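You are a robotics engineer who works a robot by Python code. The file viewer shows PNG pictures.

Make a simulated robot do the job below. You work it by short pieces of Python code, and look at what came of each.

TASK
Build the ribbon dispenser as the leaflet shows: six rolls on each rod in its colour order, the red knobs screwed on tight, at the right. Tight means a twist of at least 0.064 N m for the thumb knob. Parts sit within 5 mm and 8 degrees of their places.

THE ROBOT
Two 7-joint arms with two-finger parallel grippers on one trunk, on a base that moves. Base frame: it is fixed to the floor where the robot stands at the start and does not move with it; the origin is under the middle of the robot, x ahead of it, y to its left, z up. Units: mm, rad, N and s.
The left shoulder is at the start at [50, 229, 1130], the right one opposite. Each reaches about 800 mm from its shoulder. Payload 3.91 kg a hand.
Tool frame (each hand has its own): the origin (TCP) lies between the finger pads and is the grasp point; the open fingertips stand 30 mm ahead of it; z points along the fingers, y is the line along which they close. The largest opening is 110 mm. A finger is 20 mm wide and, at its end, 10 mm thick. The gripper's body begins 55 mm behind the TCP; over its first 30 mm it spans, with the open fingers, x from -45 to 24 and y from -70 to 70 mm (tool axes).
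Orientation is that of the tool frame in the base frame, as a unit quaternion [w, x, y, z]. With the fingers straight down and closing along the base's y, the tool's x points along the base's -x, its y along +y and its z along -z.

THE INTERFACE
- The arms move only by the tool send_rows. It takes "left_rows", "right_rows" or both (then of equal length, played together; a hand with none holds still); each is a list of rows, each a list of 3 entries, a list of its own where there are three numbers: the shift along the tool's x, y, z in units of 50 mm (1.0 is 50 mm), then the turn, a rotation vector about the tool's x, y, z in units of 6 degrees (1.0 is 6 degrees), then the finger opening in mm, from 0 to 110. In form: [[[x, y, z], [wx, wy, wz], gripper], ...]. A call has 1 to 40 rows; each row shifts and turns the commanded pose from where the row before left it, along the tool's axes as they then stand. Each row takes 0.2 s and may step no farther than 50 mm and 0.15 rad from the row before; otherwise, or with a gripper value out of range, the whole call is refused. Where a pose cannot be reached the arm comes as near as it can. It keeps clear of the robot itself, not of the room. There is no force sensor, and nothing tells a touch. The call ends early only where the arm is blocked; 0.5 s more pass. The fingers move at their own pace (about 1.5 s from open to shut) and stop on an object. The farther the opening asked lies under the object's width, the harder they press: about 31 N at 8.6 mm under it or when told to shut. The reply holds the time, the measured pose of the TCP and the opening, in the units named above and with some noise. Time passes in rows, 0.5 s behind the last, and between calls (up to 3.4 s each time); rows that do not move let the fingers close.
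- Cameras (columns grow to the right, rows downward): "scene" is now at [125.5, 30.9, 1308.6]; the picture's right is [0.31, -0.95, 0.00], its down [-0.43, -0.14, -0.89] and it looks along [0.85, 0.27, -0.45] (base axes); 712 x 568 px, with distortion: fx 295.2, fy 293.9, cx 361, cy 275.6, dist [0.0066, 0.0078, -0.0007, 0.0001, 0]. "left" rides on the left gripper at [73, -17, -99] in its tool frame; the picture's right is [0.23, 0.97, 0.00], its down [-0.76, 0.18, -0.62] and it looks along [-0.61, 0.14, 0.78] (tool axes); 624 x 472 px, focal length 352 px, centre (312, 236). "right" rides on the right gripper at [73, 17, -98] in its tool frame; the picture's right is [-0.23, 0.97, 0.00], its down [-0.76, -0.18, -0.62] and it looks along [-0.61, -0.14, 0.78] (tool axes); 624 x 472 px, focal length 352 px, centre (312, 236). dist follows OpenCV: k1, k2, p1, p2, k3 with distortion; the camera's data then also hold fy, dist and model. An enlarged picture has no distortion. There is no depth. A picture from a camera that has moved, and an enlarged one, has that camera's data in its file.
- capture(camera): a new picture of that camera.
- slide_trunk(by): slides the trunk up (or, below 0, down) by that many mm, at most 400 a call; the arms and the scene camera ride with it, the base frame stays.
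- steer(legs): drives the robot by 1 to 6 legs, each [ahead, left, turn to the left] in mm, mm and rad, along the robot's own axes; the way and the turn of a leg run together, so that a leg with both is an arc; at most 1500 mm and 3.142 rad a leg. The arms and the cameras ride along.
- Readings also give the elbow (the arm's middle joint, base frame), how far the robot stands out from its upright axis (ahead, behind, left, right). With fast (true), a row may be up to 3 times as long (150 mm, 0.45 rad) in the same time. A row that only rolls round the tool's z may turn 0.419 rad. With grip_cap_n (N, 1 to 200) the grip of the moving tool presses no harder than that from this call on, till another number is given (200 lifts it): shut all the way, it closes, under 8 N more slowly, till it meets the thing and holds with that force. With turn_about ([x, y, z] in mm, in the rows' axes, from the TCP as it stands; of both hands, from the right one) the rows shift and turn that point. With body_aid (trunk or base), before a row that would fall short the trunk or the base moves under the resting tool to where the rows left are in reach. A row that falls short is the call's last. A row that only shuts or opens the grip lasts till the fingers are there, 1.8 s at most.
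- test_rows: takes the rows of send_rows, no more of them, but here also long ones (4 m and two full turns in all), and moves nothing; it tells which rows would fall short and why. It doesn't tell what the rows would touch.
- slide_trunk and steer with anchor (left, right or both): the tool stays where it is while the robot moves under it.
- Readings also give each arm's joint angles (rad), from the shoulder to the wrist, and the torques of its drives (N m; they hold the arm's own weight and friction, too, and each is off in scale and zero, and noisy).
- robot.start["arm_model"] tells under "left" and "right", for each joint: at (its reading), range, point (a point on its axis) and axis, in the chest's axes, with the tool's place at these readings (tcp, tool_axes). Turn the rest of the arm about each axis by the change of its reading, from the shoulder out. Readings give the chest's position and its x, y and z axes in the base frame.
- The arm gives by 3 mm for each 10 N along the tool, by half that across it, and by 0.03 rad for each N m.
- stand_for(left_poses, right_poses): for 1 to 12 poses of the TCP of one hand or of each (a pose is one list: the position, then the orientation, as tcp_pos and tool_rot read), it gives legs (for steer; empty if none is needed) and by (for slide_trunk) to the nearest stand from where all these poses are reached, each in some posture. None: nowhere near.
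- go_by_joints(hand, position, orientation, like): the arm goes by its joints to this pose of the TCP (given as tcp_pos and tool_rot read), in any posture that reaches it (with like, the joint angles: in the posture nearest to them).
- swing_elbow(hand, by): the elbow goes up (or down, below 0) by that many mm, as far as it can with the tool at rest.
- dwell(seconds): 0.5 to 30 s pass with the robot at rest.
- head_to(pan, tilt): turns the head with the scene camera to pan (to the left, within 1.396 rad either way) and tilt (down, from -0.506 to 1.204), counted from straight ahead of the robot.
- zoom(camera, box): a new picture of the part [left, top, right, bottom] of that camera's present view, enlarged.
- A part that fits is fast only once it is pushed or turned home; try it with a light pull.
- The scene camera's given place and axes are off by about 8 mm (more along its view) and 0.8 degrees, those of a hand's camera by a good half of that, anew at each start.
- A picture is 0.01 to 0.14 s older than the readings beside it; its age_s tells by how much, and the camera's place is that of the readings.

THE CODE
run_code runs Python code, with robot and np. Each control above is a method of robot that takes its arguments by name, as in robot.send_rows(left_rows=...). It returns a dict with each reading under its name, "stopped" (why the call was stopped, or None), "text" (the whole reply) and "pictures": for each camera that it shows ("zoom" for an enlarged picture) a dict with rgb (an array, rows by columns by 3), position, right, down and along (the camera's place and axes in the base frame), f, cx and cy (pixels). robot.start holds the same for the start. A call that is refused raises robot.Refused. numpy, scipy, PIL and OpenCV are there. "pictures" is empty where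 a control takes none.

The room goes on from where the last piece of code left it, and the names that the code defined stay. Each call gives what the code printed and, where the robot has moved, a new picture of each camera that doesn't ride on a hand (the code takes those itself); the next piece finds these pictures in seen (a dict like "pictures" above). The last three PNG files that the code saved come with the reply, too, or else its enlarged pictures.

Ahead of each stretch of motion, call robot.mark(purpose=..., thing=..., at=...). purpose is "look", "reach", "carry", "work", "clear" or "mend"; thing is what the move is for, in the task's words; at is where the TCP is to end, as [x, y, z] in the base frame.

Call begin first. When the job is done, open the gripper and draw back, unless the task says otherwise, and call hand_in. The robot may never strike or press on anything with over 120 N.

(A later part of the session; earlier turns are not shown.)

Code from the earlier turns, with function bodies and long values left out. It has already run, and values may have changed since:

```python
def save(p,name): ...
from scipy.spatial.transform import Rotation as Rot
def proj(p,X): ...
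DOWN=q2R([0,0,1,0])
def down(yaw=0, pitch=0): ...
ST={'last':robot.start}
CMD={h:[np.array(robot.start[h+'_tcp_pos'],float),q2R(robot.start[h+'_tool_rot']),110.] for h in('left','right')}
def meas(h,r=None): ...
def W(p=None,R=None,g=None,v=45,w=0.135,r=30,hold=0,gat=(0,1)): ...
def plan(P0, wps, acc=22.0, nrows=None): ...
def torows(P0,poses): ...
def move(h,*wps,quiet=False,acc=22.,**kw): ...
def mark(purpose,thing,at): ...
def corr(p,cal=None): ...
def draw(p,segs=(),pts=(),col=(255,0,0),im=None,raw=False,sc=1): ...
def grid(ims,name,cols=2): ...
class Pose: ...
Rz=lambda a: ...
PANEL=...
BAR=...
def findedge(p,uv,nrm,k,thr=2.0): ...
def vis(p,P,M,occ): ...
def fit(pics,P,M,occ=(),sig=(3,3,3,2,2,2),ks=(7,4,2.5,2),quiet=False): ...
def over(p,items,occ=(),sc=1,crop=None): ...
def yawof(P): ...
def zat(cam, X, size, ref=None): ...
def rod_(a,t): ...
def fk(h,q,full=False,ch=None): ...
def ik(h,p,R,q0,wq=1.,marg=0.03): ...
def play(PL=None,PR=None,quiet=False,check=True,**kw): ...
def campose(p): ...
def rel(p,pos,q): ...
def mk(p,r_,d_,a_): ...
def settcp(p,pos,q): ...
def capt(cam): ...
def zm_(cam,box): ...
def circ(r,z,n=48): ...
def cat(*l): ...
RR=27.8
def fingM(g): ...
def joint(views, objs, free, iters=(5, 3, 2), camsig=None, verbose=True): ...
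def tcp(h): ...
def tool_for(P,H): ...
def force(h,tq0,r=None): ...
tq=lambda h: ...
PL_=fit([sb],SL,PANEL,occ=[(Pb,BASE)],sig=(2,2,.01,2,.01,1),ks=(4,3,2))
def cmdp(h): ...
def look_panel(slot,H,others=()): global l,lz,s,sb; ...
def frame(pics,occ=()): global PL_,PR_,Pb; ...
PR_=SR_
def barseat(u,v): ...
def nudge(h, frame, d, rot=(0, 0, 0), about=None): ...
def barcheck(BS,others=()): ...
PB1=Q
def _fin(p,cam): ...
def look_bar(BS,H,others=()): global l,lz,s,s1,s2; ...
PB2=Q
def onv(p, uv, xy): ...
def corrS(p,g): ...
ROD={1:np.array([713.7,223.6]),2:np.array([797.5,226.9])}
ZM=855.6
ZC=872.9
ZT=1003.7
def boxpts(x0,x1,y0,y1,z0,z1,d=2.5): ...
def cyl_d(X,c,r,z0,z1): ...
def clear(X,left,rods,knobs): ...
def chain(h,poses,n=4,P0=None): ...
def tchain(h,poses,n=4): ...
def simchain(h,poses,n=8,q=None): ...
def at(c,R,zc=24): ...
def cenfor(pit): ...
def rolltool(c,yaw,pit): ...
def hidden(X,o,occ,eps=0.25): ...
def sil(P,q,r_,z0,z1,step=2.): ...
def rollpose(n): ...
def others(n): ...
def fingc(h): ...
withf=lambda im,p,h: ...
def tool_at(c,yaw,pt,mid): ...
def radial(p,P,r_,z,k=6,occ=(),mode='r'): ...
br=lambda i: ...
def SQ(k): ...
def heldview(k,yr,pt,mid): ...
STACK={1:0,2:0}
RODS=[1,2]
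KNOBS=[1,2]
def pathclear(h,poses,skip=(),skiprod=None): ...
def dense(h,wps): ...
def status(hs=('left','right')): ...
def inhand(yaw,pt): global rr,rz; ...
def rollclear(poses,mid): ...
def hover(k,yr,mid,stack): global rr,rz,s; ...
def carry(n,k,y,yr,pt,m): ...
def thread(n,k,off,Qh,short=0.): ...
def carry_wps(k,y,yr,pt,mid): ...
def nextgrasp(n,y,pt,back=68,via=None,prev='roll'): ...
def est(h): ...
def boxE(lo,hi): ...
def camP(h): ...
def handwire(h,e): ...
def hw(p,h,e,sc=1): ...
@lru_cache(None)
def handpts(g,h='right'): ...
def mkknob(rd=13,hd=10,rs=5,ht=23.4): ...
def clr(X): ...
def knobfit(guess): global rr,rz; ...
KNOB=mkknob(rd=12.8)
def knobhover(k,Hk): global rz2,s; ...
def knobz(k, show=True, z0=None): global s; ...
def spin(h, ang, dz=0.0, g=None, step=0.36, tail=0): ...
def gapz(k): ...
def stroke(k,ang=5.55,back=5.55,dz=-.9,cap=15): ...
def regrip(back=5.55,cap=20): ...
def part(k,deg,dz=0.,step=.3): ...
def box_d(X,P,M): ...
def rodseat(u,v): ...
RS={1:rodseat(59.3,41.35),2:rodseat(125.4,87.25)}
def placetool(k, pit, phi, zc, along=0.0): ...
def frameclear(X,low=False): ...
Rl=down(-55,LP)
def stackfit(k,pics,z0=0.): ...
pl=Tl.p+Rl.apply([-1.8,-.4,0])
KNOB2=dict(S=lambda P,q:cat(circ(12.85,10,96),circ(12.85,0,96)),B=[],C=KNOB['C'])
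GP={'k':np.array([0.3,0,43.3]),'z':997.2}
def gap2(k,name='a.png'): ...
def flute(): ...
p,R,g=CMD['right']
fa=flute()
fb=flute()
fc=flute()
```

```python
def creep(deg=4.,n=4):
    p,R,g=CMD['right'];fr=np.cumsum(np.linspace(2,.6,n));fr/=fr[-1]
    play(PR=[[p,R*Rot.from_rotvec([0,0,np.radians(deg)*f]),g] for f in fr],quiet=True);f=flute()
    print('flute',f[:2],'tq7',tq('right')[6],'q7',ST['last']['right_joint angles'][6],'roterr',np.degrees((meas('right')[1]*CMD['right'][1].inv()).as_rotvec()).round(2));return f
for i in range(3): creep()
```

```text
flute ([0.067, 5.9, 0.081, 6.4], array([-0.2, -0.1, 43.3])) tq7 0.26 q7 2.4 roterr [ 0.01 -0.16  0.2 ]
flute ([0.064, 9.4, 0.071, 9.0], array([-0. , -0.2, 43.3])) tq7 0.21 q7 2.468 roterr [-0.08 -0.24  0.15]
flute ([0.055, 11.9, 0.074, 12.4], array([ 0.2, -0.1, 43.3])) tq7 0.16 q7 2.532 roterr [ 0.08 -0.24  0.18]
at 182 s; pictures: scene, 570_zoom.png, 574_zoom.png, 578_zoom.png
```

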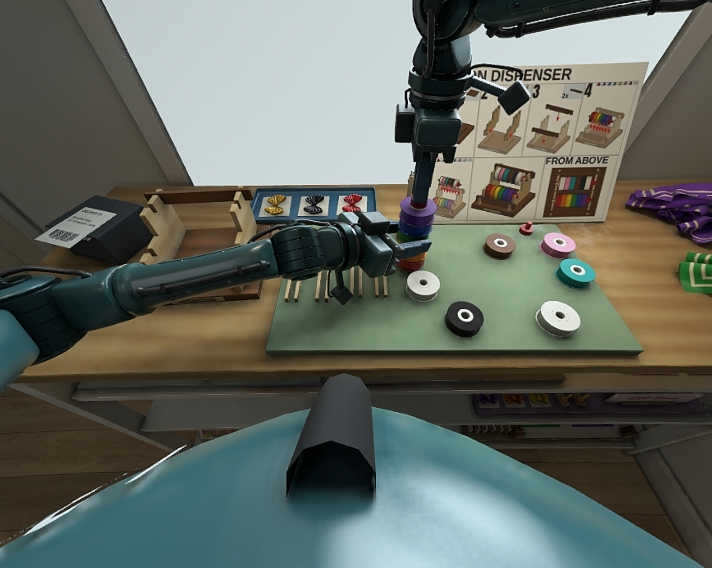

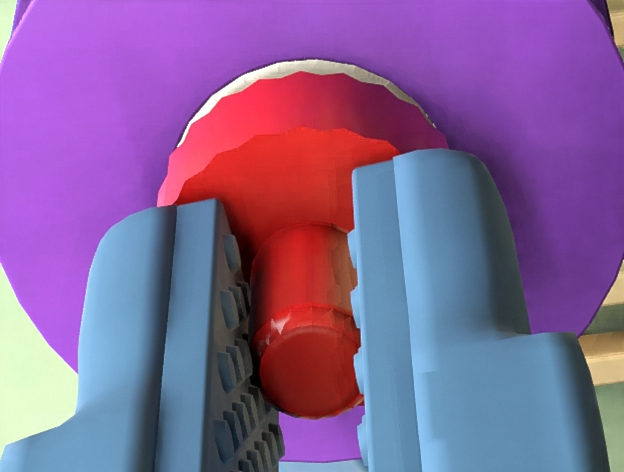

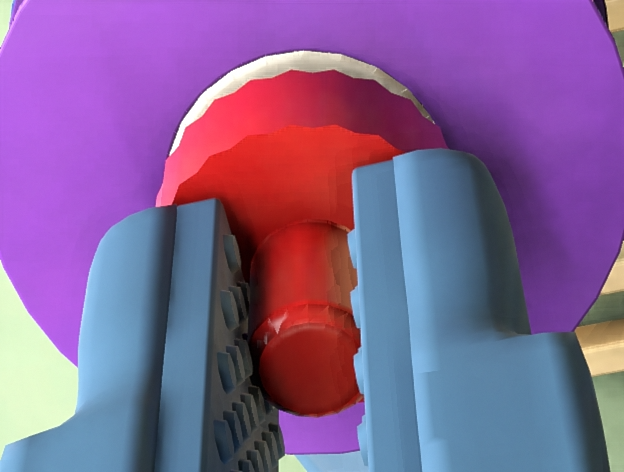

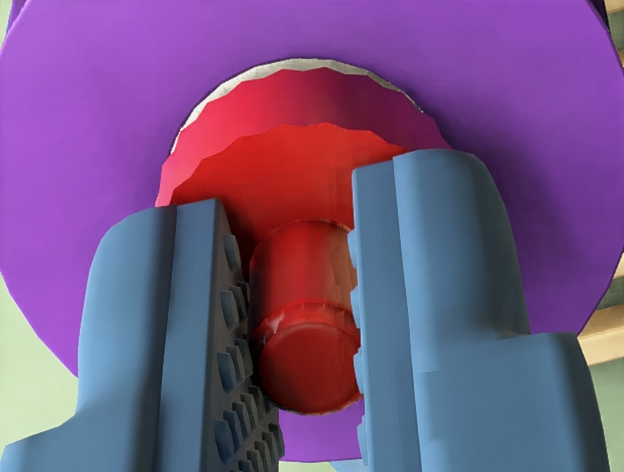

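```python
p,R,g=CMD['right'];pd=p+[0,0,-8.5];mark('work','red knob',pd)
ps=spin('right',np.radians(-60),g=36,step=.41);play(PR=[[p,R,36]]+ps,quiet=True);b0=[tq('right')[6]]
move('right',W(pd,v=8,hold=1),quiet=True);b0.append(tq('right')[6])
play(PR=[[*CMD['right'][:2],0]],grip_cap_n=18);b0.append(tq('right')[6]);print('unloaded tq7',b0)
GP['k']=np.array([0,0,34.8]);f=flute();print(f[:2]);gap2(1);grid([draw(f[2])],'b.png',1)
```

```text
right t 186.2 cmd [ 714.09  224.54 1029.  ] err [-0.19 -2.34  3.6 ] fk [ 0.07 -0.33  1.98] rot [ 0.02 -0.36 -0.08] open 25.2 | q [2.056, 0.372, -1.993, 1.464, -1.096, 1.407, 1.543] tq [13.2, -0.88, 4.58, -2.39, 0.08, -0.12, 0.16]
unloaded tq7 [np.float64(0.19), np.float64(0.18), np.float64(0.16)]
([0.056, 11.1, 0.075, 12.4], array([-0.6, -0.2, 35.4]))
knob-roll [0.2  0.58 3.2 ] resid [-0.03  0.01 -0.03 -0.01] sd [0.09 0.08 0.11]
at 186 s; pictures: scene, a.png, b.png
```

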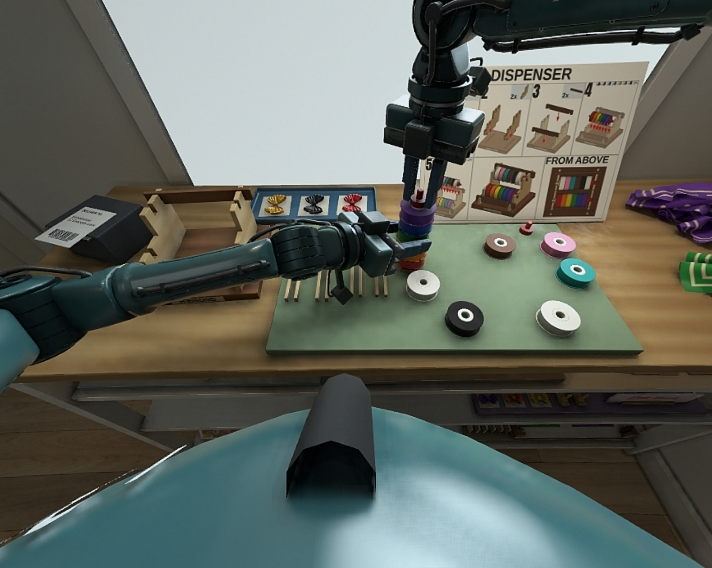

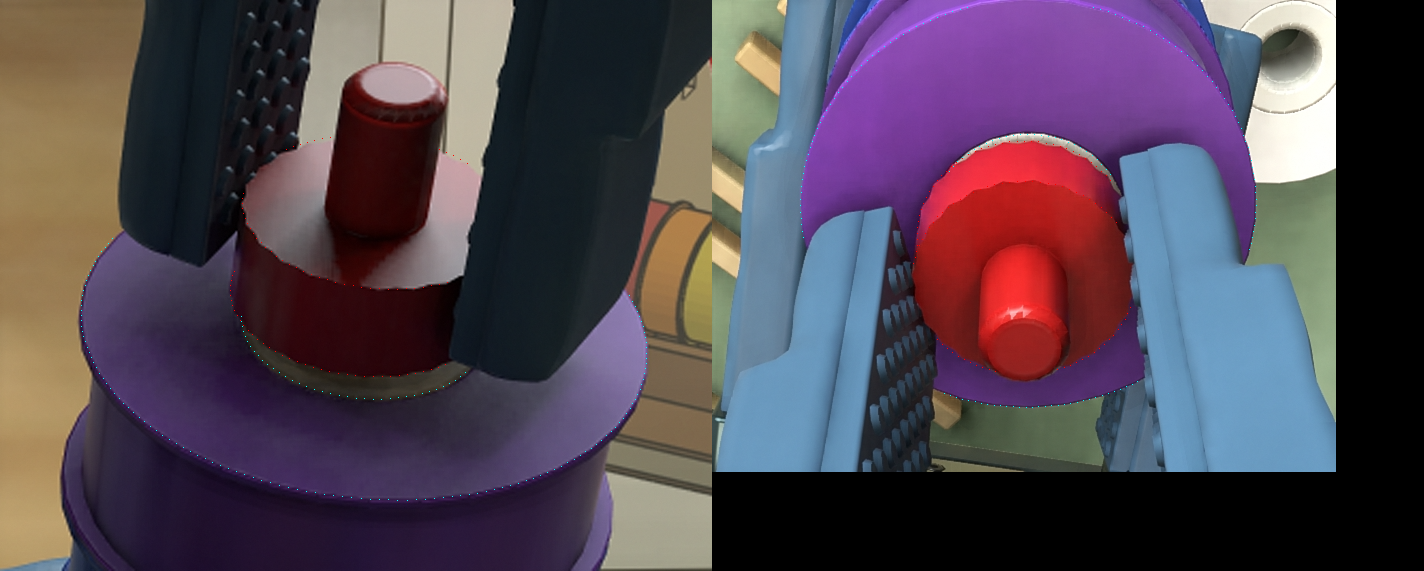

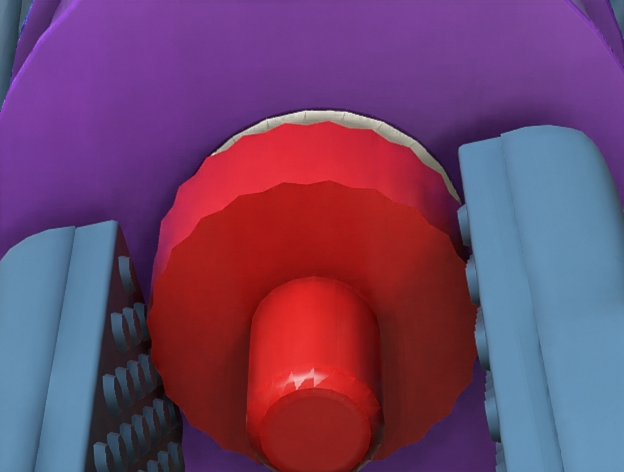

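```python
GP['k']=np.array([-.5,0,35.4])
for i in range(4):
    f=creep(5.,4)
    if tq('right')[6]>.36: break
gap2(1)
```

```text
flute ([0.047, 12.7, 0.076, 12.5], array([-0.8, -0.2, 35.7])) tq7 0.27 q7 1.623 roterr [ 0.   -0.36  0.24]
flute ([0.059, 12.6, 0.077, 12.7], array([-0.8, -0.3, 35.7])) tq7 0.22 q7 1.707 roterr [ 0.07 -0.15  0.03]
flute ([0.054, 11.2, 0.076, 12.6], array([-0.8, -0.3, 35.7])) tq7 0.27 q7 1.792 roterr [-0.18 -0.42  0.41]
flute ([0.042, 12.4, 0.076, 13.2], array([-0.8, -0.3, 35.7])) tq7 0.3 q7 1.871 roterr [-0.1  -0.21  0.53]
knob-roll [0.28 0.93 3.25] resid [-0.08  0.04 -0.07 -0.06] sd [0.09 0.08 0.11]
at 190 s; pictures: scene, a.png
```

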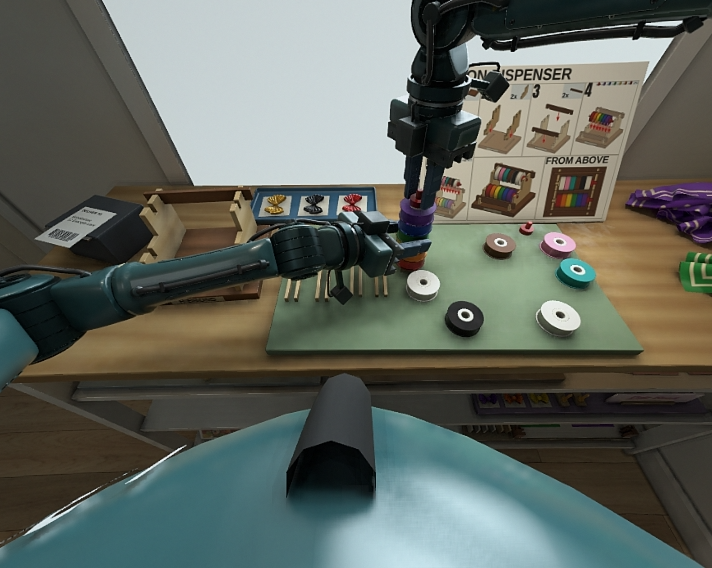

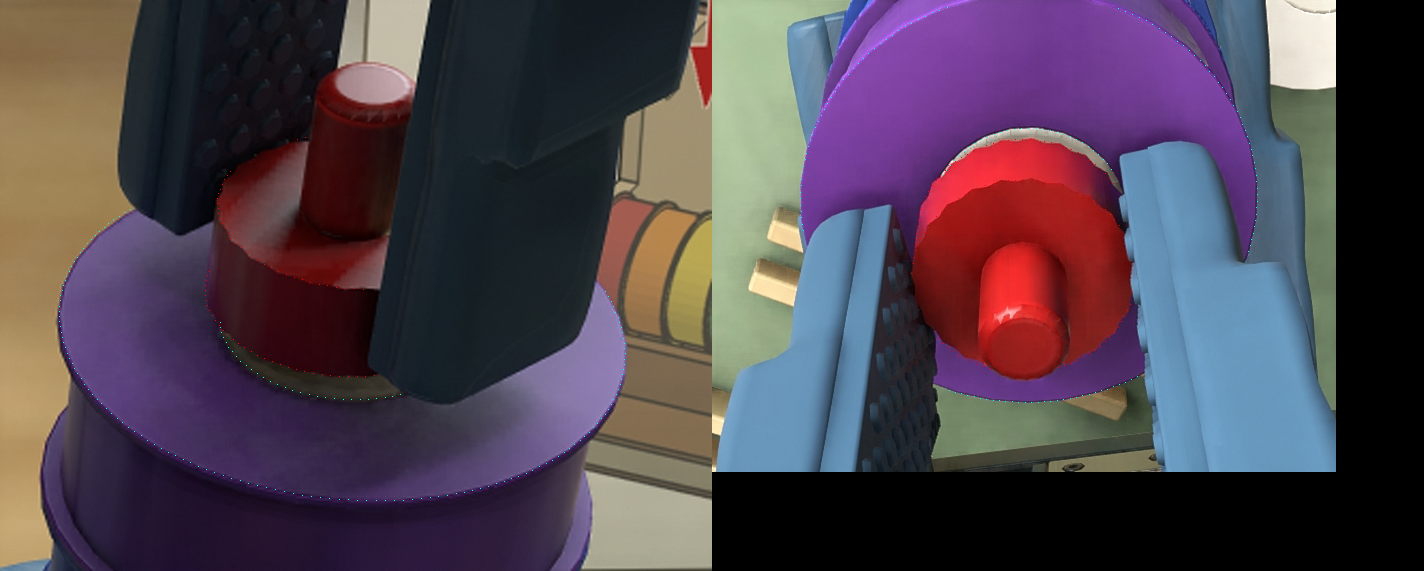

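```python
for i in range(4):
    f=creep(5.,4)
    if tq('right')[6]>.38: break
gap2(1)
```

```text
flute ([0.064, 13.5, 0.075, 14.8], array([-0.5, -0.3, 35.6])) tq7 0.27 q7 1.96 roterr [ 0.19 -0.36  0.41]
flute ([0.051, 3.2, 0.075, 3.0], array([-0. , -0.3, 35.7])) tq7 0.22 q7 2.04 roterr [ 0.08 -0.31  0.38]
flute ([0.056, 5.9, 0.077, 7.2], array([-0.2, -0.3, 35.6])) tq7 0.28 q7 2.131 roterr [-0.19 -0.29  0.13]
flute ([0.057, 10.7, 0.077, 11.9], array([-0.2, -0.3, 35.6])) tq7 0.26 q7 2.213 roterr [ 0.    0.   -0.05]
knob-roll [0.4  0.52 3.21] resid [-0.13  0.07 -0.08 -0.13] sd [0.09 0.08 0.12]
at 195 s; pictures: scene, a.png
```

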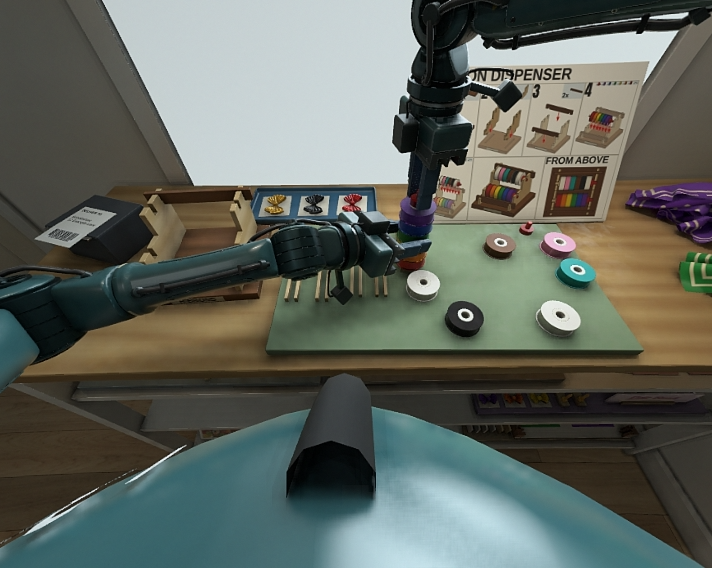

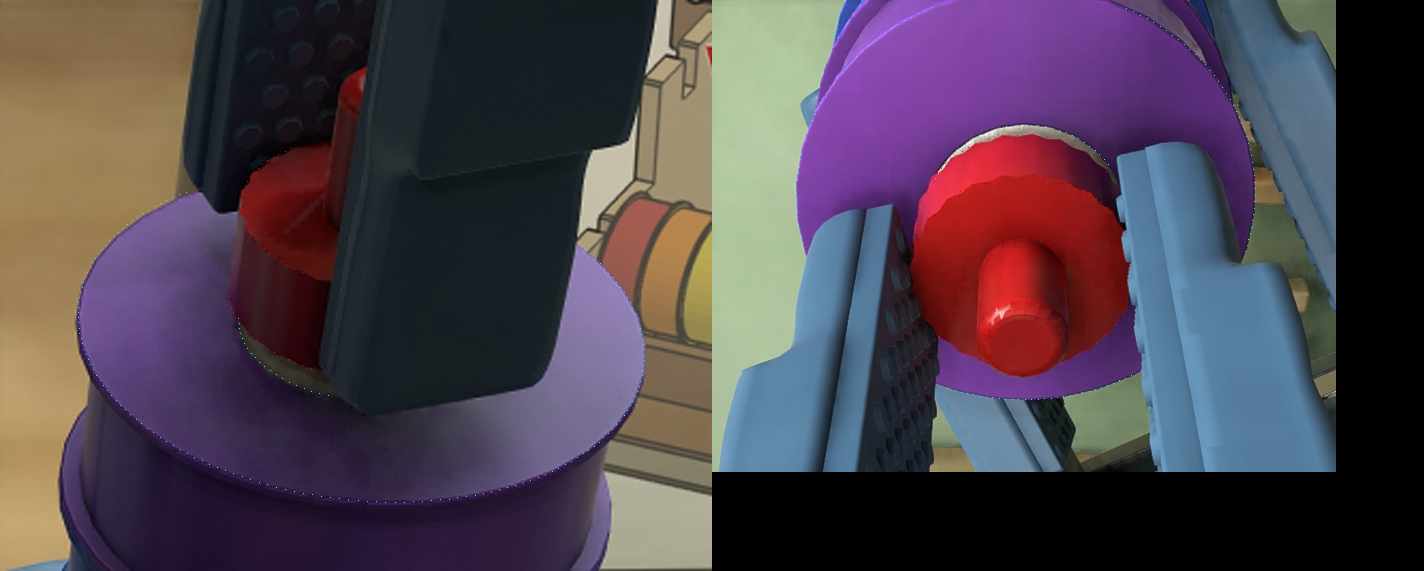

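```python
play(PR=[[*CMD['right'][:2],0]],quiet=True,grip_cap_n=27);print(meas('right')[2],flute()[:2],tq('right')[6])
f=creep(20.,6);f=creep(5.,4);f=creep(5.,4)
gap2(1)
```

```text
24.4 ([0.059, 10.6, 0.078, 11.8], array([-0.2, -0.3, 35.6])) 0.25
flute ([0.06, 6.2, 0.076, 6.9], array([ 0.1, -0.3, 35.6])) tq7 0.29 q7 2.545 roterr [ 0.08 -0.24  0.26]
flute ([0.055, 6.2, 0.075, 6.8], array([ 0.1, -0.3, 35.7])) tq7 0.29 q7 2.615 roterr [ 0.08 -0.09  0.07]
flute ([0.066, 6.4, 0.076, 7.0], array([ 0.1, -0.3, 35.7])) tq7 0.26 q7 2.695 roterr [ 0.2  -0.43  0.36]
knob-roll [0.05 0.33 3.23] resid [ 0.01 -0.    0.    0.01] sd [0.11 0.08 0.13]
at 199 s; pictures: scene, a.png
```

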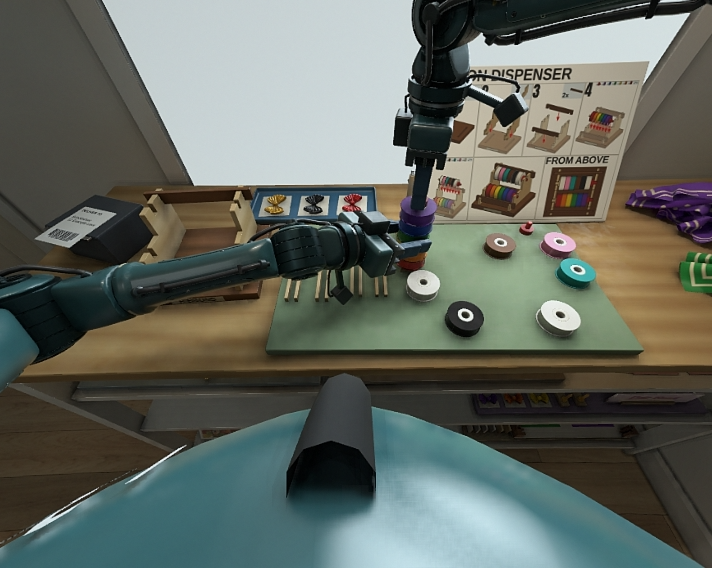

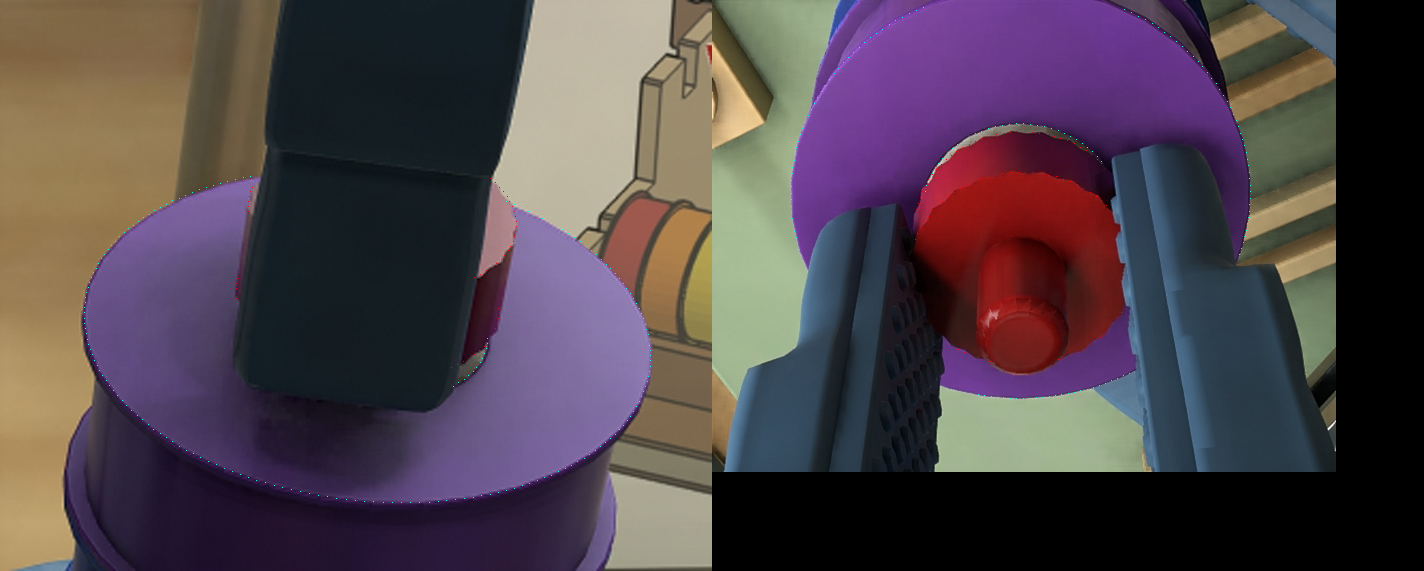

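```python
p,R,g=CMD['right'];y_now=yawof(Pose(p,R*DOWN.inv()));print('right yaw',y_now)
mark('clear','red knob',p+[0,0,60])
play(PL=plan(CMD['left'],[W(pl,Rl,v=6,hold=1)]),PR=[[p,R,40]]*3,quiet=True);b=tq('right')[6];print('tq7 open',b)
# the right hand unwinds on its way aside; the left lifts once it is clear
tot=(20-y_now)%360;print('unwind',tot)
wr=[W(p+[0,0,48],R,v=25,r=20)]+[W(np.array([714,224,1080])+(np.array([640,70,1030])-[714,224,1080])*f2,Rz(tot*f)*R*Rot.from_euler('y',-0,degrees=True) if f<1 else down(20,30),40+26*f,r=60,w=.145) for f,f2 in((.25,.55),(.6,.85),(1,1))]
PRs=plan(CMD['right'],wr);print(len(PRs),[ (x[0].round(),) for x in PRs[:14]])
PLs=[list(CMD['left'])]*9+plan(CMD['left'],[W(pl+[0,0,8],v=4,r=3),W(pl+[0,0,36],v=12,hold=1)])
print(robot.test_rows(right_rows=torows(CMD['right'],PRs[:40]))['text'])
```

```text
right yaw 78.2845479098913
tq7 open 0.14
unwind 301.71545209010867
40 [(array([ 714.,  225., 1045.]),), (array([ 714.,  223., 1072.]),), (array([ 709.,  215., 1074.]),), (array([ 705.,  206., 1072.]),), (array([ 701.,  196., 1069.]),), (array([ 696.,  187., 1066.]),), (array([ 692.,  178., 1064.]),), (array([ 687.,  169., 1061.]),), (array([ 683.,  159., 1058.]),), (array([ 678.,  150., 1056.]),), (array([ 675.,  142., 1053.]),), (array([ 672.,  137., 1052.]),), (array([ 670.,  133., 1050.]),), (array([ 668.,  129., 1049.]),)]
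every row is in reach
at 200 s; pictures: scene
```

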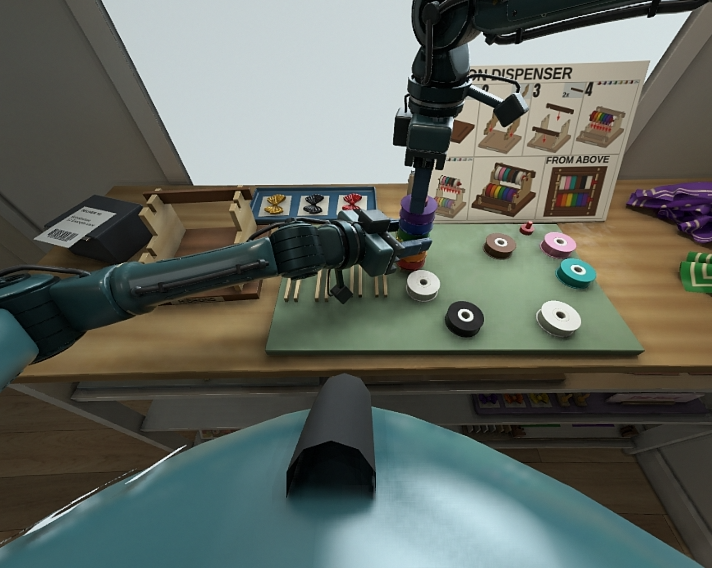

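```python
import inspect
for i,p in enumerate(PRs): print(i,np.round(p[0],0),np.round(p[1].as_euler('ZYX',degrees=True),0),round(float(p[2])))
for i,p in enumerate(PLs): print(i,np.round(p[0],1))
print(status(['left','right']))
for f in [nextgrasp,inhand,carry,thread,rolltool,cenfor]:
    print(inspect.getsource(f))
s=capt('scene');save(s['rgb'],'s.png') if False else None
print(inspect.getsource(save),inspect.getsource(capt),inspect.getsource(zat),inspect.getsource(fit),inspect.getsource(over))
```

```text
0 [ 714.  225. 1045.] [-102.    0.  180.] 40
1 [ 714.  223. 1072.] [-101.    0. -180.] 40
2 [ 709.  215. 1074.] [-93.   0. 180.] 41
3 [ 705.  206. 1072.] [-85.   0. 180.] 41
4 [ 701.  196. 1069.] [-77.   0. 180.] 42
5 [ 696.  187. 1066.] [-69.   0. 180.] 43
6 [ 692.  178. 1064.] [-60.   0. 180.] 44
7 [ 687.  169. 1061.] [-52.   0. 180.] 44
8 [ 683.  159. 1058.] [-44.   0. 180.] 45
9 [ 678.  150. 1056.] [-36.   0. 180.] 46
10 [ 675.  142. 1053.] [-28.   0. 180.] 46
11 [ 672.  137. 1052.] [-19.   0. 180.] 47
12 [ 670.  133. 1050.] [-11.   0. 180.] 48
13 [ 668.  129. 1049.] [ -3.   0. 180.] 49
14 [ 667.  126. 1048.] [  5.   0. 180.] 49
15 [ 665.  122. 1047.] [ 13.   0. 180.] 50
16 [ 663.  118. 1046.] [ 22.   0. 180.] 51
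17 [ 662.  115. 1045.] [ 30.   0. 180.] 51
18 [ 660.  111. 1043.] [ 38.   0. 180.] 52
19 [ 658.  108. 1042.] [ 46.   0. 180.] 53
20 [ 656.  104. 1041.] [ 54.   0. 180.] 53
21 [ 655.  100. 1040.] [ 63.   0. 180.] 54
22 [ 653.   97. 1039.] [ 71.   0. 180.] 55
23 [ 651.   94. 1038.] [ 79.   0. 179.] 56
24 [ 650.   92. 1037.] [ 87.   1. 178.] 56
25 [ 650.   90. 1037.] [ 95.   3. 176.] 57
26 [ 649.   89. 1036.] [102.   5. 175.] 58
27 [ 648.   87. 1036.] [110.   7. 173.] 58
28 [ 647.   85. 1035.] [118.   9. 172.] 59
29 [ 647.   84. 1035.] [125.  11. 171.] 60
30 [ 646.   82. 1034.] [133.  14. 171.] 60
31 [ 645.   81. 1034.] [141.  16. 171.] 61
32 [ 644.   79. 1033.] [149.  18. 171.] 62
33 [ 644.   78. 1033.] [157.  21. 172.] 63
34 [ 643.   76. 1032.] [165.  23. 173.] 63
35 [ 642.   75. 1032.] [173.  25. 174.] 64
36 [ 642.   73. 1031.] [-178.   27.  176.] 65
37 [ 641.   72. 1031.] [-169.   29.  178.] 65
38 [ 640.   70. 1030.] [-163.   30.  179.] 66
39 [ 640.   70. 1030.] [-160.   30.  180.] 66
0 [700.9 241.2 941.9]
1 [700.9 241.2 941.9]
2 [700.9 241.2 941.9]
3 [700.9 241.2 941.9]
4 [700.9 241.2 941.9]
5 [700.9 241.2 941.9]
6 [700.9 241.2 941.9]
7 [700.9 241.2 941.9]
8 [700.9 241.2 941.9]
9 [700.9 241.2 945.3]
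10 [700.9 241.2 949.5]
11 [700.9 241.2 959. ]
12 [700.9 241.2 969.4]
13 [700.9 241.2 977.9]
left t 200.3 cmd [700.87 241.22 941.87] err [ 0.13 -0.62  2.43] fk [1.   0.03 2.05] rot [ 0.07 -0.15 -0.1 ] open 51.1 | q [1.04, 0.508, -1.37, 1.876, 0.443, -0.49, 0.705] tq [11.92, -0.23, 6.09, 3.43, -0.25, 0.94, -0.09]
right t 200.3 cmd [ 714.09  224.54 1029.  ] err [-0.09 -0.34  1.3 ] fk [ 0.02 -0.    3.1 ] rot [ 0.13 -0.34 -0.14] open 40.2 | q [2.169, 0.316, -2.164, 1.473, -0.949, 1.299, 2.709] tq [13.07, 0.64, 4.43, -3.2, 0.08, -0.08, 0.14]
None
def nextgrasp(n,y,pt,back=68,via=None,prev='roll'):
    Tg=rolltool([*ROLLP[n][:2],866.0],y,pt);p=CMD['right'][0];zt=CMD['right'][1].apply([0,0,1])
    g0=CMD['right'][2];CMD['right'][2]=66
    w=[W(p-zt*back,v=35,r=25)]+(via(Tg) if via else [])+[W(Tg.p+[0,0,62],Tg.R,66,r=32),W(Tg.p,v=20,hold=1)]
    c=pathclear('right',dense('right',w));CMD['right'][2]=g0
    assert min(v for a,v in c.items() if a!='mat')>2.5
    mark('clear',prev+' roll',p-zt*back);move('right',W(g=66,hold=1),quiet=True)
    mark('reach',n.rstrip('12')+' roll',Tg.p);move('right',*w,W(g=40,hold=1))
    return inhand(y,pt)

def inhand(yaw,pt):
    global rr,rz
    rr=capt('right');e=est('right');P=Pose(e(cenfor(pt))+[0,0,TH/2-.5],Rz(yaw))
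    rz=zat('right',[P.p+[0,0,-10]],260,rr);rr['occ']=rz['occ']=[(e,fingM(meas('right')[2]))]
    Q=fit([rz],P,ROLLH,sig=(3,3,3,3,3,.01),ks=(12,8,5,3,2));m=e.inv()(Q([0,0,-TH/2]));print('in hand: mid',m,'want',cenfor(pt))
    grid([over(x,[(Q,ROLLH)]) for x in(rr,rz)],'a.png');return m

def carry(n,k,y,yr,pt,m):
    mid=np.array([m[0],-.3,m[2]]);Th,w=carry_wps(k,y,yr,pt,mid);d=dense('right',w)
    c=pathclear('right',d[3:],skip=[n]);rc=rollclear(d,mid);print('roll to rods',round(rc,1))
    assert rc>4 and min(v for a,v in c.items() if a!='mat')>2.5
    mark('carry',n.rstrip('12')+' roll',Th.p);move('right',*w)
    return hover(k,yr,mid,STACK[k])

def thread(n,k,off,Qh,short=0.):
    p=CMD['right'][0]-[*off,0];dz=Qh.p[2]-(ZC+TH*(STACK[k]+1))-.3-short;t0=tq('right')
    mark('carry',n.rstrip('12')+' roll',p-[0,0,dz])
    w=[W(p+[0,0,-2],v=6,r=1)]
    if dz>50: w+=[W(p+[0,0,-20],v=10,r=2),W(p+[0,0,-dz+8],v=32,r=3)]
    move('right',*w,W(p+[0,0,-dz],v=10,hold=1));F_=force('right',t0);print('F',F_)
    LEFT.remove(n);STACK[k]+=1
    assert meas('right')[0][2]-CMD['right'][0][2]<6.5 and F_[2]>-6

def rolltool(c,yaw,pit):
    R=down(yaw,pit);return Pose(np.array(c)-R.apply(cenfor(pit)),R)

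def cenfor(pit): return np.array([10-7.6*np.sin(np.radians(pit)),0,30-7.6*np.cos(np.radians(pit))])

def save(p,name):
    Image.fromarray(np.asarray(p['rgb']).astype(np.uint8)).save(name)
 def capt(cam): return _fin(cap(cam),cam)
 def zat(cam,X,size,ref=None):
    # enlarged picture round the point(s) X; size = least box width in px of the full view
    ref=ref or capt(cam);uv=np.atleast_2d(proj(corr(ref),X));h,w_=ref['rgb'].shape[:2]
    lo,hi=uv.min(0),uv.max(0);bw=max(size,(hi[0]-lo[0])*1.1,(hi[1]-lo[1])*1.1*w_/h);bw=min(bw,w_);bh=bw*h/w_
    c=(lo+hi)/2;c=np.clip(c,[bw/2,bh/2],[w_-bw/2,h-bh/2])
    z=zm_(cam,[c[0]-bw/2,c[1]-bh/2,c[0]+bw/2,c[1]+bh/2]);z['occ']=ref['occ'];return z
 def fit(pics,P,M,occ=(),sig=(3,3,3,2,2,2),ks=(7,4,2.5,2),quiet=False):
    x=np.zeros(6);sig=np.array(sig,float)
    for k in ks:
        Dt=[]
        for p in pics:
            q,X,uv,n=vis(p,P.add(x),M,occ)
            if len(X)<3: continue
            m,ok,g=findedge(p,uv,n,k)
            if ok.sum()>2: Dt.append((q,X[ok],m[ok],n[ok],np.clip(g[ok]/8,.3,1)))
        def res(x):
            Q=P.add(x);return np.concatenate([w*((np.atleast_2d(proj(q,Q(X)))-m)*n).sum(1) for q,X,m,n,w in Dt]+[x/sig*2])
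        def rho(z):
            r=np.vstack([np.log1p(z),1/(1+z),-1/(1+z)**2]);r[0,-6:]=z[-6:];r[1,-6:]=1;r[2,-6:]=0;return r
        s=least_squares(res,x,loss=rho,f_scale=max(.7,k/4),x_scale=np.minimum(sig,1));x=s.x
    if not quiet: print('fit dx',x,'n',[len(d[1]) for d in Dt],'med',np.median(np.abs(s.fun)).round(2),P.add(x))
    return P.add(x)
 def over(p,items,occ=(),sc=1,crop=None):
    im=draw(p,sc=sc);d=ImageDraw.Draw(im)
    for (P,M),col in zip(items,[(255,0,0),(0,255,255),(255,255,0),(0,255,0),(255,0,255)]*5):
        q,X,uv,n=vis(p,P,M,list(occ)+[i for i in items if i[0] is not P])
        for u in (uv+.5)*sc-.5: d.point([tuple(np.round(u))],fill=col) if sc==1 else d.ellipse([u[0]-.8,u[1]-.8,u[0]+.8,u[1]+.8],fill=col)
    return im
at 200 s; pictures: none, as the robot has not moved
```

```python
from scipy.spatial import cKDTree
eL=est('left');print(eL)
RODP=Pose(np.array([*ROD[1][:2],ZC]),Rz(0))
HR=eL.inv()*RODP if hasattr(Pose,'__mul__') else None
print(HR, eL.inv()(RODP([0,0,64.55])), eL.R.inv().apply([0,0,1]))
def rodpts():
    o=[circ(RR,z,36)[0] for z in np.arange(0,121,10)]+[circ(13,z,18)[0] for z in(123.1,128,133.1)]+[circ(5,z,12)[0] for z in(-17,-10,140,146.5)]
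    return np.vstack(o)
RP=rodpts();RPh=eL.inv()(RODP(RP))
Th=placetool(1,72,-13,23.5,along=-1.3);print(Th, Th.inv()(RS[1].p),Th.R.inv().apply(RS[1].R.apply([0,0,1])))
hov=Th.p+[0,0,30]
Rl_=CMD['left'][1];Rm=Rl_*Rot.from_rotvec((Rl_.inv()*Th.R).as_rotvec()*.85);print(np.degrees((Rl_.inv()*Th.R).magnitude()))
wl=[W(pl+[0,0,40],v=22,r=16),W([690,440,1035],Rm,r=50),W(hov+[0,-8,85],Th.R,r=45),W(hov,v=25,hold=1)]
PL1=plan(CMD['left'],wl);print(len(PL1))
PL1=[list(CMD['left'])]*12+PL1
n=max(len(PL1),len(PRs))
for i in range(n):
    a=PL1[min(i,len(PL1)-1)];b=PRs[min(i,39)]
    XL=a[0]+a[1].apply(handpts(51,'left'));XR=b[0]+b[1].apply(handpts(round(b[2]),'right'));XS=a[0]+a[1].apply(RPh)
    t=cKDTree(XR)
    print(i,np.round(a[0]),'R-L %.0f R-rod %.0f'%(t.query(XL)[0].min(),t.query(XS)[0].min()),'rod2 %.0f %.0f'%(cyl_d(XS,ROD[2],5,ZM,ZT),cyl_d(XL,ROD[2],5,ZM,ZT)),'frame',round(min(frameclear(XS).values()),1),round(min(frameclear(XL).values()),1),'minz',XS[:,2].min().round())
```

```text
P[700.94 240.91 943.09] rpy[179.46  72.02 124.39]
P[60.13  0.36 42.11] rpy[-111.59  -33.02  102.  ] [-1.27  0.55 22.19] [-0.95  0.   -0.31]
P[696.67 599.53 918.32] rpy[-166.36  -17.52   92.86] [-1.24  0.   23.1 ] [-0.95 -0.   -0.31]
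97.03082381212667
19
0 [701. 241. 942.] R-L 38 R-rod 13 rod2 51 45 frame 248.5 111.4 minz 855.0
1 [701. 241. 942.] R-L 53 R-rod 28 rod2 51 45 frame 248.5 111.4 minz 855.0
2 [701. 241. 942.] R-L 60 R-rod 29 rod2 51 45 frame 248.5 111.4 minz 855.0
3 [701. 241. 942.] R-L 66 R-rod 25 rod2 51 45 frame 248.5 111.4 minz 855.0
4 [701. 241. 942.] R-L 75 R-rod 23 rod2 51 45 frame 248.5 111.4 minz 855.0
5 [701. 241. 942.] R-L 84 R-rod 22 rod2 51 45 frame 248.5 111.4 minz 855.0
6 [701. 241. 942.] R-L 87 R-rod 23 rod2 51 45 frame 248.5 111.4 minz 855.0
7 [701. 241. 942.] R-L 87 R-rod 27 rod2 51 45 frame 248.5 111.4 minz 855.0
8 [701. 241. 942.] R-L 85 R-rod 34 rod2 51 45 frame 248.5 111.4 minz 855.0
9 [701. 241. 942.] R-L 83 R-rod 39 rod2 51 45 frame 248.5 111.4 minz 855.0
10 [701. 241. 942.] R-L 82 R-rod 43 rod2 51 45 frame 248.5 111.4 minz 855.0
11 [701. 241. 942.] R-L 82 R-rod 46 rod2 51 45 frame 248.5 111.4 minz 855.0
12 [701. 241. 958.] R-L 69 R-rod 40 rod2 51 45 frame 250.1 121.8 minz 871.0
13 [701. 245. 982.] R-L 53 R-rod 43 rod2 51 46 frame 248.7 140.1 minz 894.0
14 [700. 263. 988.] R-L 68 R-rod 58 rod2 53 53 frame 226.1 139.5 minz 898.0
15 [699. 282. 993.] R-L 88 R-rod 75 rod2 58 65 frame 203.4 130.2 minz 902.0
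16 [698. 300. 998.] R-L 110 R-rod 94 rod2 64 79 frame 180.9 131.4 minz 907.0
17 [ 697.  319. 1003.] R-L 134 R-rod 114 rod2 70 94 frame 159.2 136.5 minz 914.0
18 [ 696.  337. 1008.] R-L 159 R-rod 134 rod2 80 111 frame 137.8 145.7 minz 922.0
19 [ 695.  356. 1012.] R-L 179 R-rod 149 rod2 93 129 frame 115.3 146.7 minz 928.0
20 [ 694.  374. 1017.] R-L 183 R-rod 158 rod2 108 148 frame 97.9 143.8 minz 935.0
21 [ 693.  393. 1022.] R-L 183 R-rod 169 rod2 122 167 frame 83.9 132.2 minz 944.0
22 [ 692.  411. 1027.] R-L 186 R-rod 182 rod2 135 185 frame 73.2 113.9 minz 954.0
23 [ 691.  434. 1032.] R-L 194 R-rod 199 rod2 153 195 frame 57.8 93.6 minz 965.0
24 [ 692.  474. 1034.] R-L 217 R-rod 235 rod2 188 221 frame 48.1 62.1 minz 974.0
25 [ 693.  519. 1034.] R-L 247 R-rod 277 rod2 228 256 frame 46.7 45.0 minz 978.0
26 [ 695.  562. 1032.] R-L 280 R-rod 318 rod2 269 291 frame 42.7 46.7 minz 980.0
27 [ 696.  589. 1012.] R-L 303 R-rod 354 rod2 296 303 frame 25.1 56.8 minz 963.0
28 [697. 596. 987.] R-L 315 R-rod 375 rod2 302 294 frame 15.0 54.1 minz 938.0
29 [697. 598. 962.] R-L 328 R-rod 396 rod2 304 285 frame 7.6 43.3 minz 913.0
30 [697. 600. 948.] R-L 343 R-rod 412 rod2 306 281 frame 4.8 29.9 minz 899.0
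31 [697. 600. 948.] R-L 357 R-rod 414 rod2 306 281 frame 4.8 29.9 minz 899.0
32 [697. 600. 948.] R-L 361 R-rod 412 rod2 306 281 frame 4.8 29.9 minz 899.0
33 [697. 600. 948.] R-L 367 R-rod 412 rod2 306 281 frame 4.8 29.9 minz 899.0
34 [697. 600. 948.] R-L 373 R-rod 412 rod2 306 281 frame 4.8 29.9 minz 899.0
35 [697. 600. 948.] R-L 374 R-rod 413 rod2 306 281 frame 4.8 29.9 minz 899.0
36 [697. 600. 948.] R-L 377 R-rod 414 rod2 306 281 frame 4.8 29.9 minz 899.0
37 [697. 600. 948.] R-L 381 R-rod 414 rod2 306 281 frame 4.8 29.9 minz 899.0
38 [697. 600. 948.] R-L 384 R-rod 415 rod2 306 281 frame 4.8 29.9 minz 899.0
39 [697. 600. 948.] R-L 386 R-rod 415 rod2 306 281 frame 4.8 29.9 minz 899.0
at 200 s; pictures: none, as the robot has not moved
```

```python
axr=RS[1].R.apply([0,0,1])
hov=Th.p+[0,0,32]+axr*2
wl=[W(pl+[0,0,16],v=9,r=4),W(pl+[0,0,44],v=22,r=16),W([690,440,1035],Rm,r=50),W(hov+[-8,-4,85],Th.R,r=45),W(hov,v=20,hold=1)]
PL1=plan(CMD['left'],wl);print(len(PL1))
for a in PL1[-6:]:
    XL=a[0]+a[1].apply(handpts(51,'left'));XS=a[0]+a[1].apply(RPh)
    print(np.round(a[0]),{k:round(v,1) for k,v in frameclear(XS).items()},round(min(frameclear(XL).values()),1))
PL1=[list(CMD['left'])]*10+PL1
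PL1+= [PL1[-1]]*(40-len(PL1))
print(len(PL1),PL1[-1][2])
print(robot.test_rows(left_rows=torows(CMD['left'],PL1),right_rows=torows(CMD['right'],PRs))['text'])
```

```text
21
[ 689.  550. 1035.] {'L': np.float64(73.6), 'R': np.float64(49.5), 'rear': np.float64(97.5), 'front': np.float64(95.5), 'base': np.float64(126.7)} 46.7
[ 690.  583. 1024.] {'L': np.float64(43.3), 'R': np.float64(38.2), 'rear': np.float64(89.1), 'front': np.float64(89.5), 'base': np.float64(119.1)} 57.9
[ 692.  594. 1002.] {'L': np.float64(24.1), 'R': np.float64(23.7), 'rear': np.float64(79.3), 'front': np.float64(70.6), 'base': np.float64(98.1)} 59.0
[694. 596. 983.] {'L': np.float64(16.1), 'R': np.float64(17.4), 'rear': np.float64(75.0), 'front': np.float64(53.6), 'base': np.float64(78.5)} 53.1
[696. 597. 963.] {'L': np.float64(9.1), 'R': np.float64(12.4), 'rear': np.float64(73.0), 'front': np.float64(38.0), 'base': np.float64(59.1)} 43.6
[697. 598. 950.] {'L': np.float64(7.5), 'R': np.float64(6.6), 'rear': np.float64(71.9), 'front': np.float64(29.1), 'base': np.float64(46.2)} 31.8
40 0.0
every row is in reach
at 200 s; pictures: scene
```

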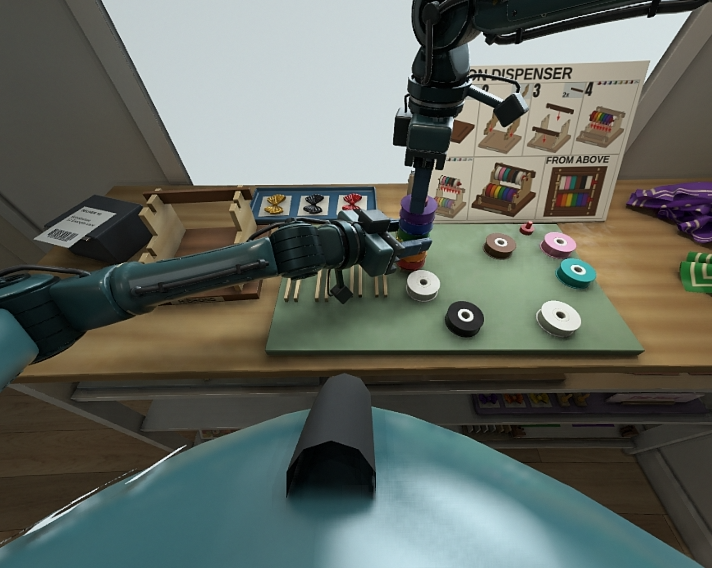

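```python
mark('carry','rod with six rolls',hov)
play(PL=PL1,PR=PRs)
RODS.remove(1);STACK[1]=0
print(RODS,STACK,KNOBS)
sc=capt('scene');lc=capt('left')
z1=zat('scene',[RS[1].p+[0,0,15]],150,sc)
save(z1,'a.png');save(lc,'b.png')
```

```text
left t 209.2 cmd [696.91 597.54 950.32] err [ 0.59 -0.74  2.18] fk [ 1.7  -1.05  2.31] rot [-0.05 -0.04  0.06] open 50.6 | q [1.824, 0.644, -1.991, 1.401, 1.751, -1.724, -0.826] tq [14.23, -1.19, 5.38, -1.39, -0.04, -0.4, -0.08]
right t 209.2 cmd [ 640.   70. 1030.] err [-0.1 -1.2  1.1] fk [ 0.73 -2.31  1.75] rot [-0.05 -0.03 -0.21] open 71.7 | q [2.009, 1.25, -1.812, 2.279, -1.705, 1.222, -2.382] tq [7.08, -3.86, 4.82, -1.24, -0.21, -0.4, 0.16]
[2] {1: 0, 2: 0} [1, 2]
at 209 s; pictures: scene, a.png, b.png
```

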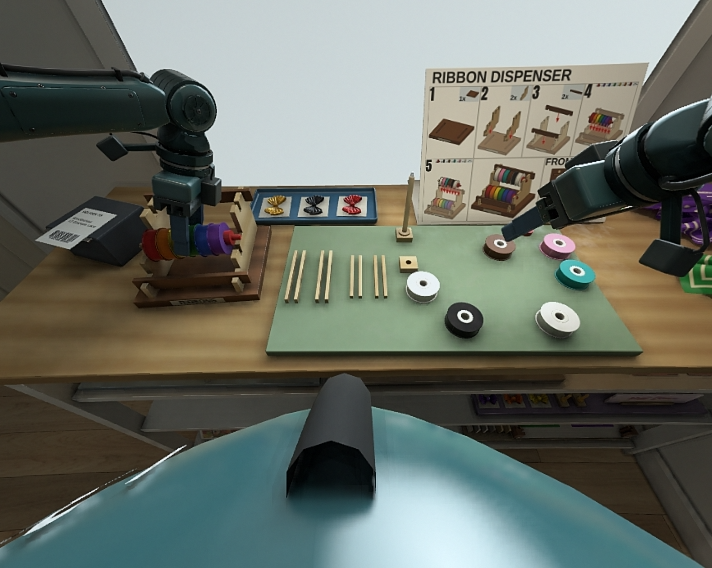

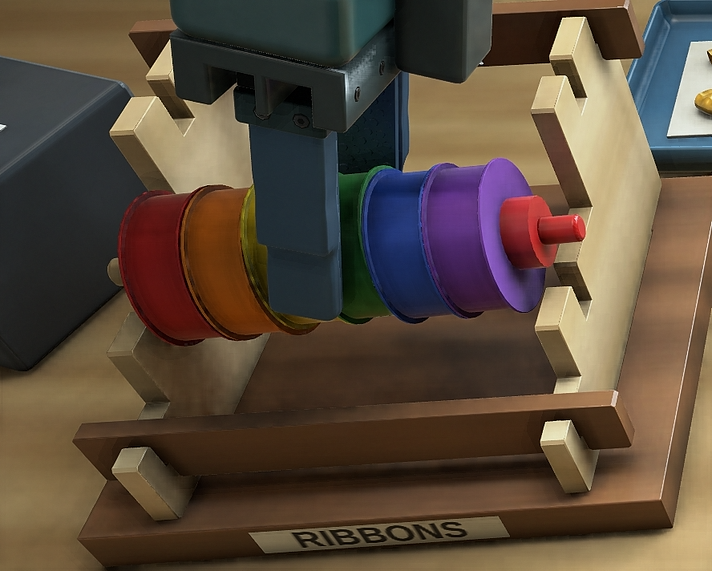

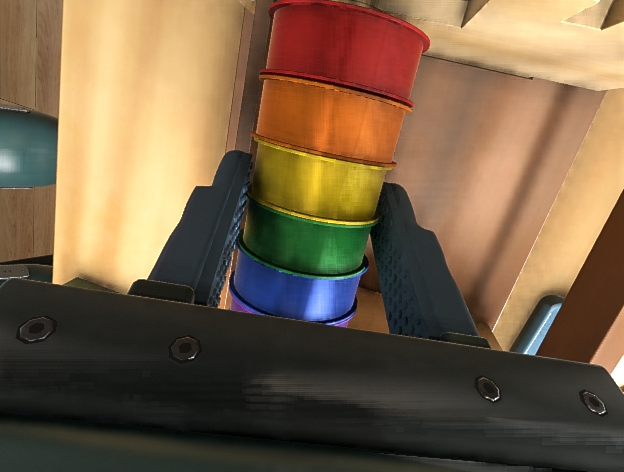

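```python
def FLM(zs): return dict(S=lambda P,q:cat(*[circ(RR,z,90) for z in zs]),B=[],C=[(26.5,0,120.6)])
RODF=FLM([0,20.1,80.4,100.5,120.6])
def rodmeas(k,RinH,sz=110):
    global sc,zs1,zs2,lc
    e=est('left');Rw=e*RinH;g=meas('left')[2];fo=[(e,fingM(g))]
    sc=capt('scene');Kp=Rw*Pose([0,0,123.4],Rz(0));Cy=(Rw,dict(B=[],C=[(RR,0,120.6)]))
    zs1=zat('scene',[RS[k]([12,0,62])],64,sc);zs2=zat('scene',[RS[k]([12,0,-62])],64,sc);lc=capt('left')
    for p_ in(zs1,zs2,lc): p_['occ']=fo
    Rq=fit([zs1],PR_,PANEL,occ=[Cy,(Kp,KNOB),(PB1,BAR),(PB2,BAR)],sig=(2,2,2,.01,.01,.01),ks=(12,8,4,3))
    Kq=fit([zs1],Kp,KNOB,occ=[Cy],sig=(3,3,3,.01,.01,.01),ks=(20,12,8,4))
    Lq=fit([zs2],PL_,PANEL,occ=[Cy,(PB1,BAR),(PB2,BAR)],sig=(2,2,2,.01,.01,.01),ks=(12,8,4,3))
    Fq=fit([zs1,zs2],Rw,RODF,occ=[(Kq,KNOB)],sig=(3,3,3,1,1,.01),ks=(14,8,4,3))
    S_=RS[k]
    print('model: collar',S_.inv()(Rw.p),'knob',S_.inv()(Kp.p))
    print('knob in seat',S_.inv()(Kq.p-(Rq.p-PR_.p)),' flange0',S_.inv()(Fq.p-(Lq.p-PL_.p)),'flange6',S_.inv()(Fq([0,0,120.6])-(Rq.p-PR_.p)))
    grid([over(zs1,[(Rq,PANEL),(Kq,KNOB),(Fq,RODF)]),over(zs2,[(Lq,PANEL),(Fq,RODF)]),over(lc,[(PL_,PANEL),(Rw,RODF),(PR_,PANEL)])],'a.png')
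    return Kq,Fq
Kq,Fq=rodmeas(1,HR)
print(RS[1].R.as_matrix())
```

```text
fit dx [-1.6  -0.44  1.45 -0.    0.   -0.  ] n [130] med 0.51 P[728.5  534.17 856.64] rpy[ 0.04 -0.    6.95]
fit dx [-0.55  0.8   1.84 -0.   -0.   -0.  ] n [86] med 0.73 P[700.14 542.05 931.27] rpy[90.01 47.87  7.27]
fit dx [ 0.28  0.13 -0.06  0.   -0.   -0.  ] n [46] med 0.28 P[712.08 682.42 855.15] rpy[ 0.06 -0.01  7.01]
fit dx [ 2.08 -0.23  0.66 -0.2  -0.49  0.  ] n [22, 24] med 0.38 P[685.39 665.76 928.65] rpy[89.27 47.86  6.54]
model: collar [ 33.79  -0.73 -61.81] knob [33.79 -1.2  61.59]
knob in seat [33.29 -3.03 62.99]  flange0 [ 32.16  -1.68 -61.03] flange6 [31.69 -3.63 58.99]
[[ 0.   -0.99  0.12]
 [-0.   -0.12 -0.99]
 [ 1.    0.   -0.  ]]
at 209 s; pictures: a.png
```

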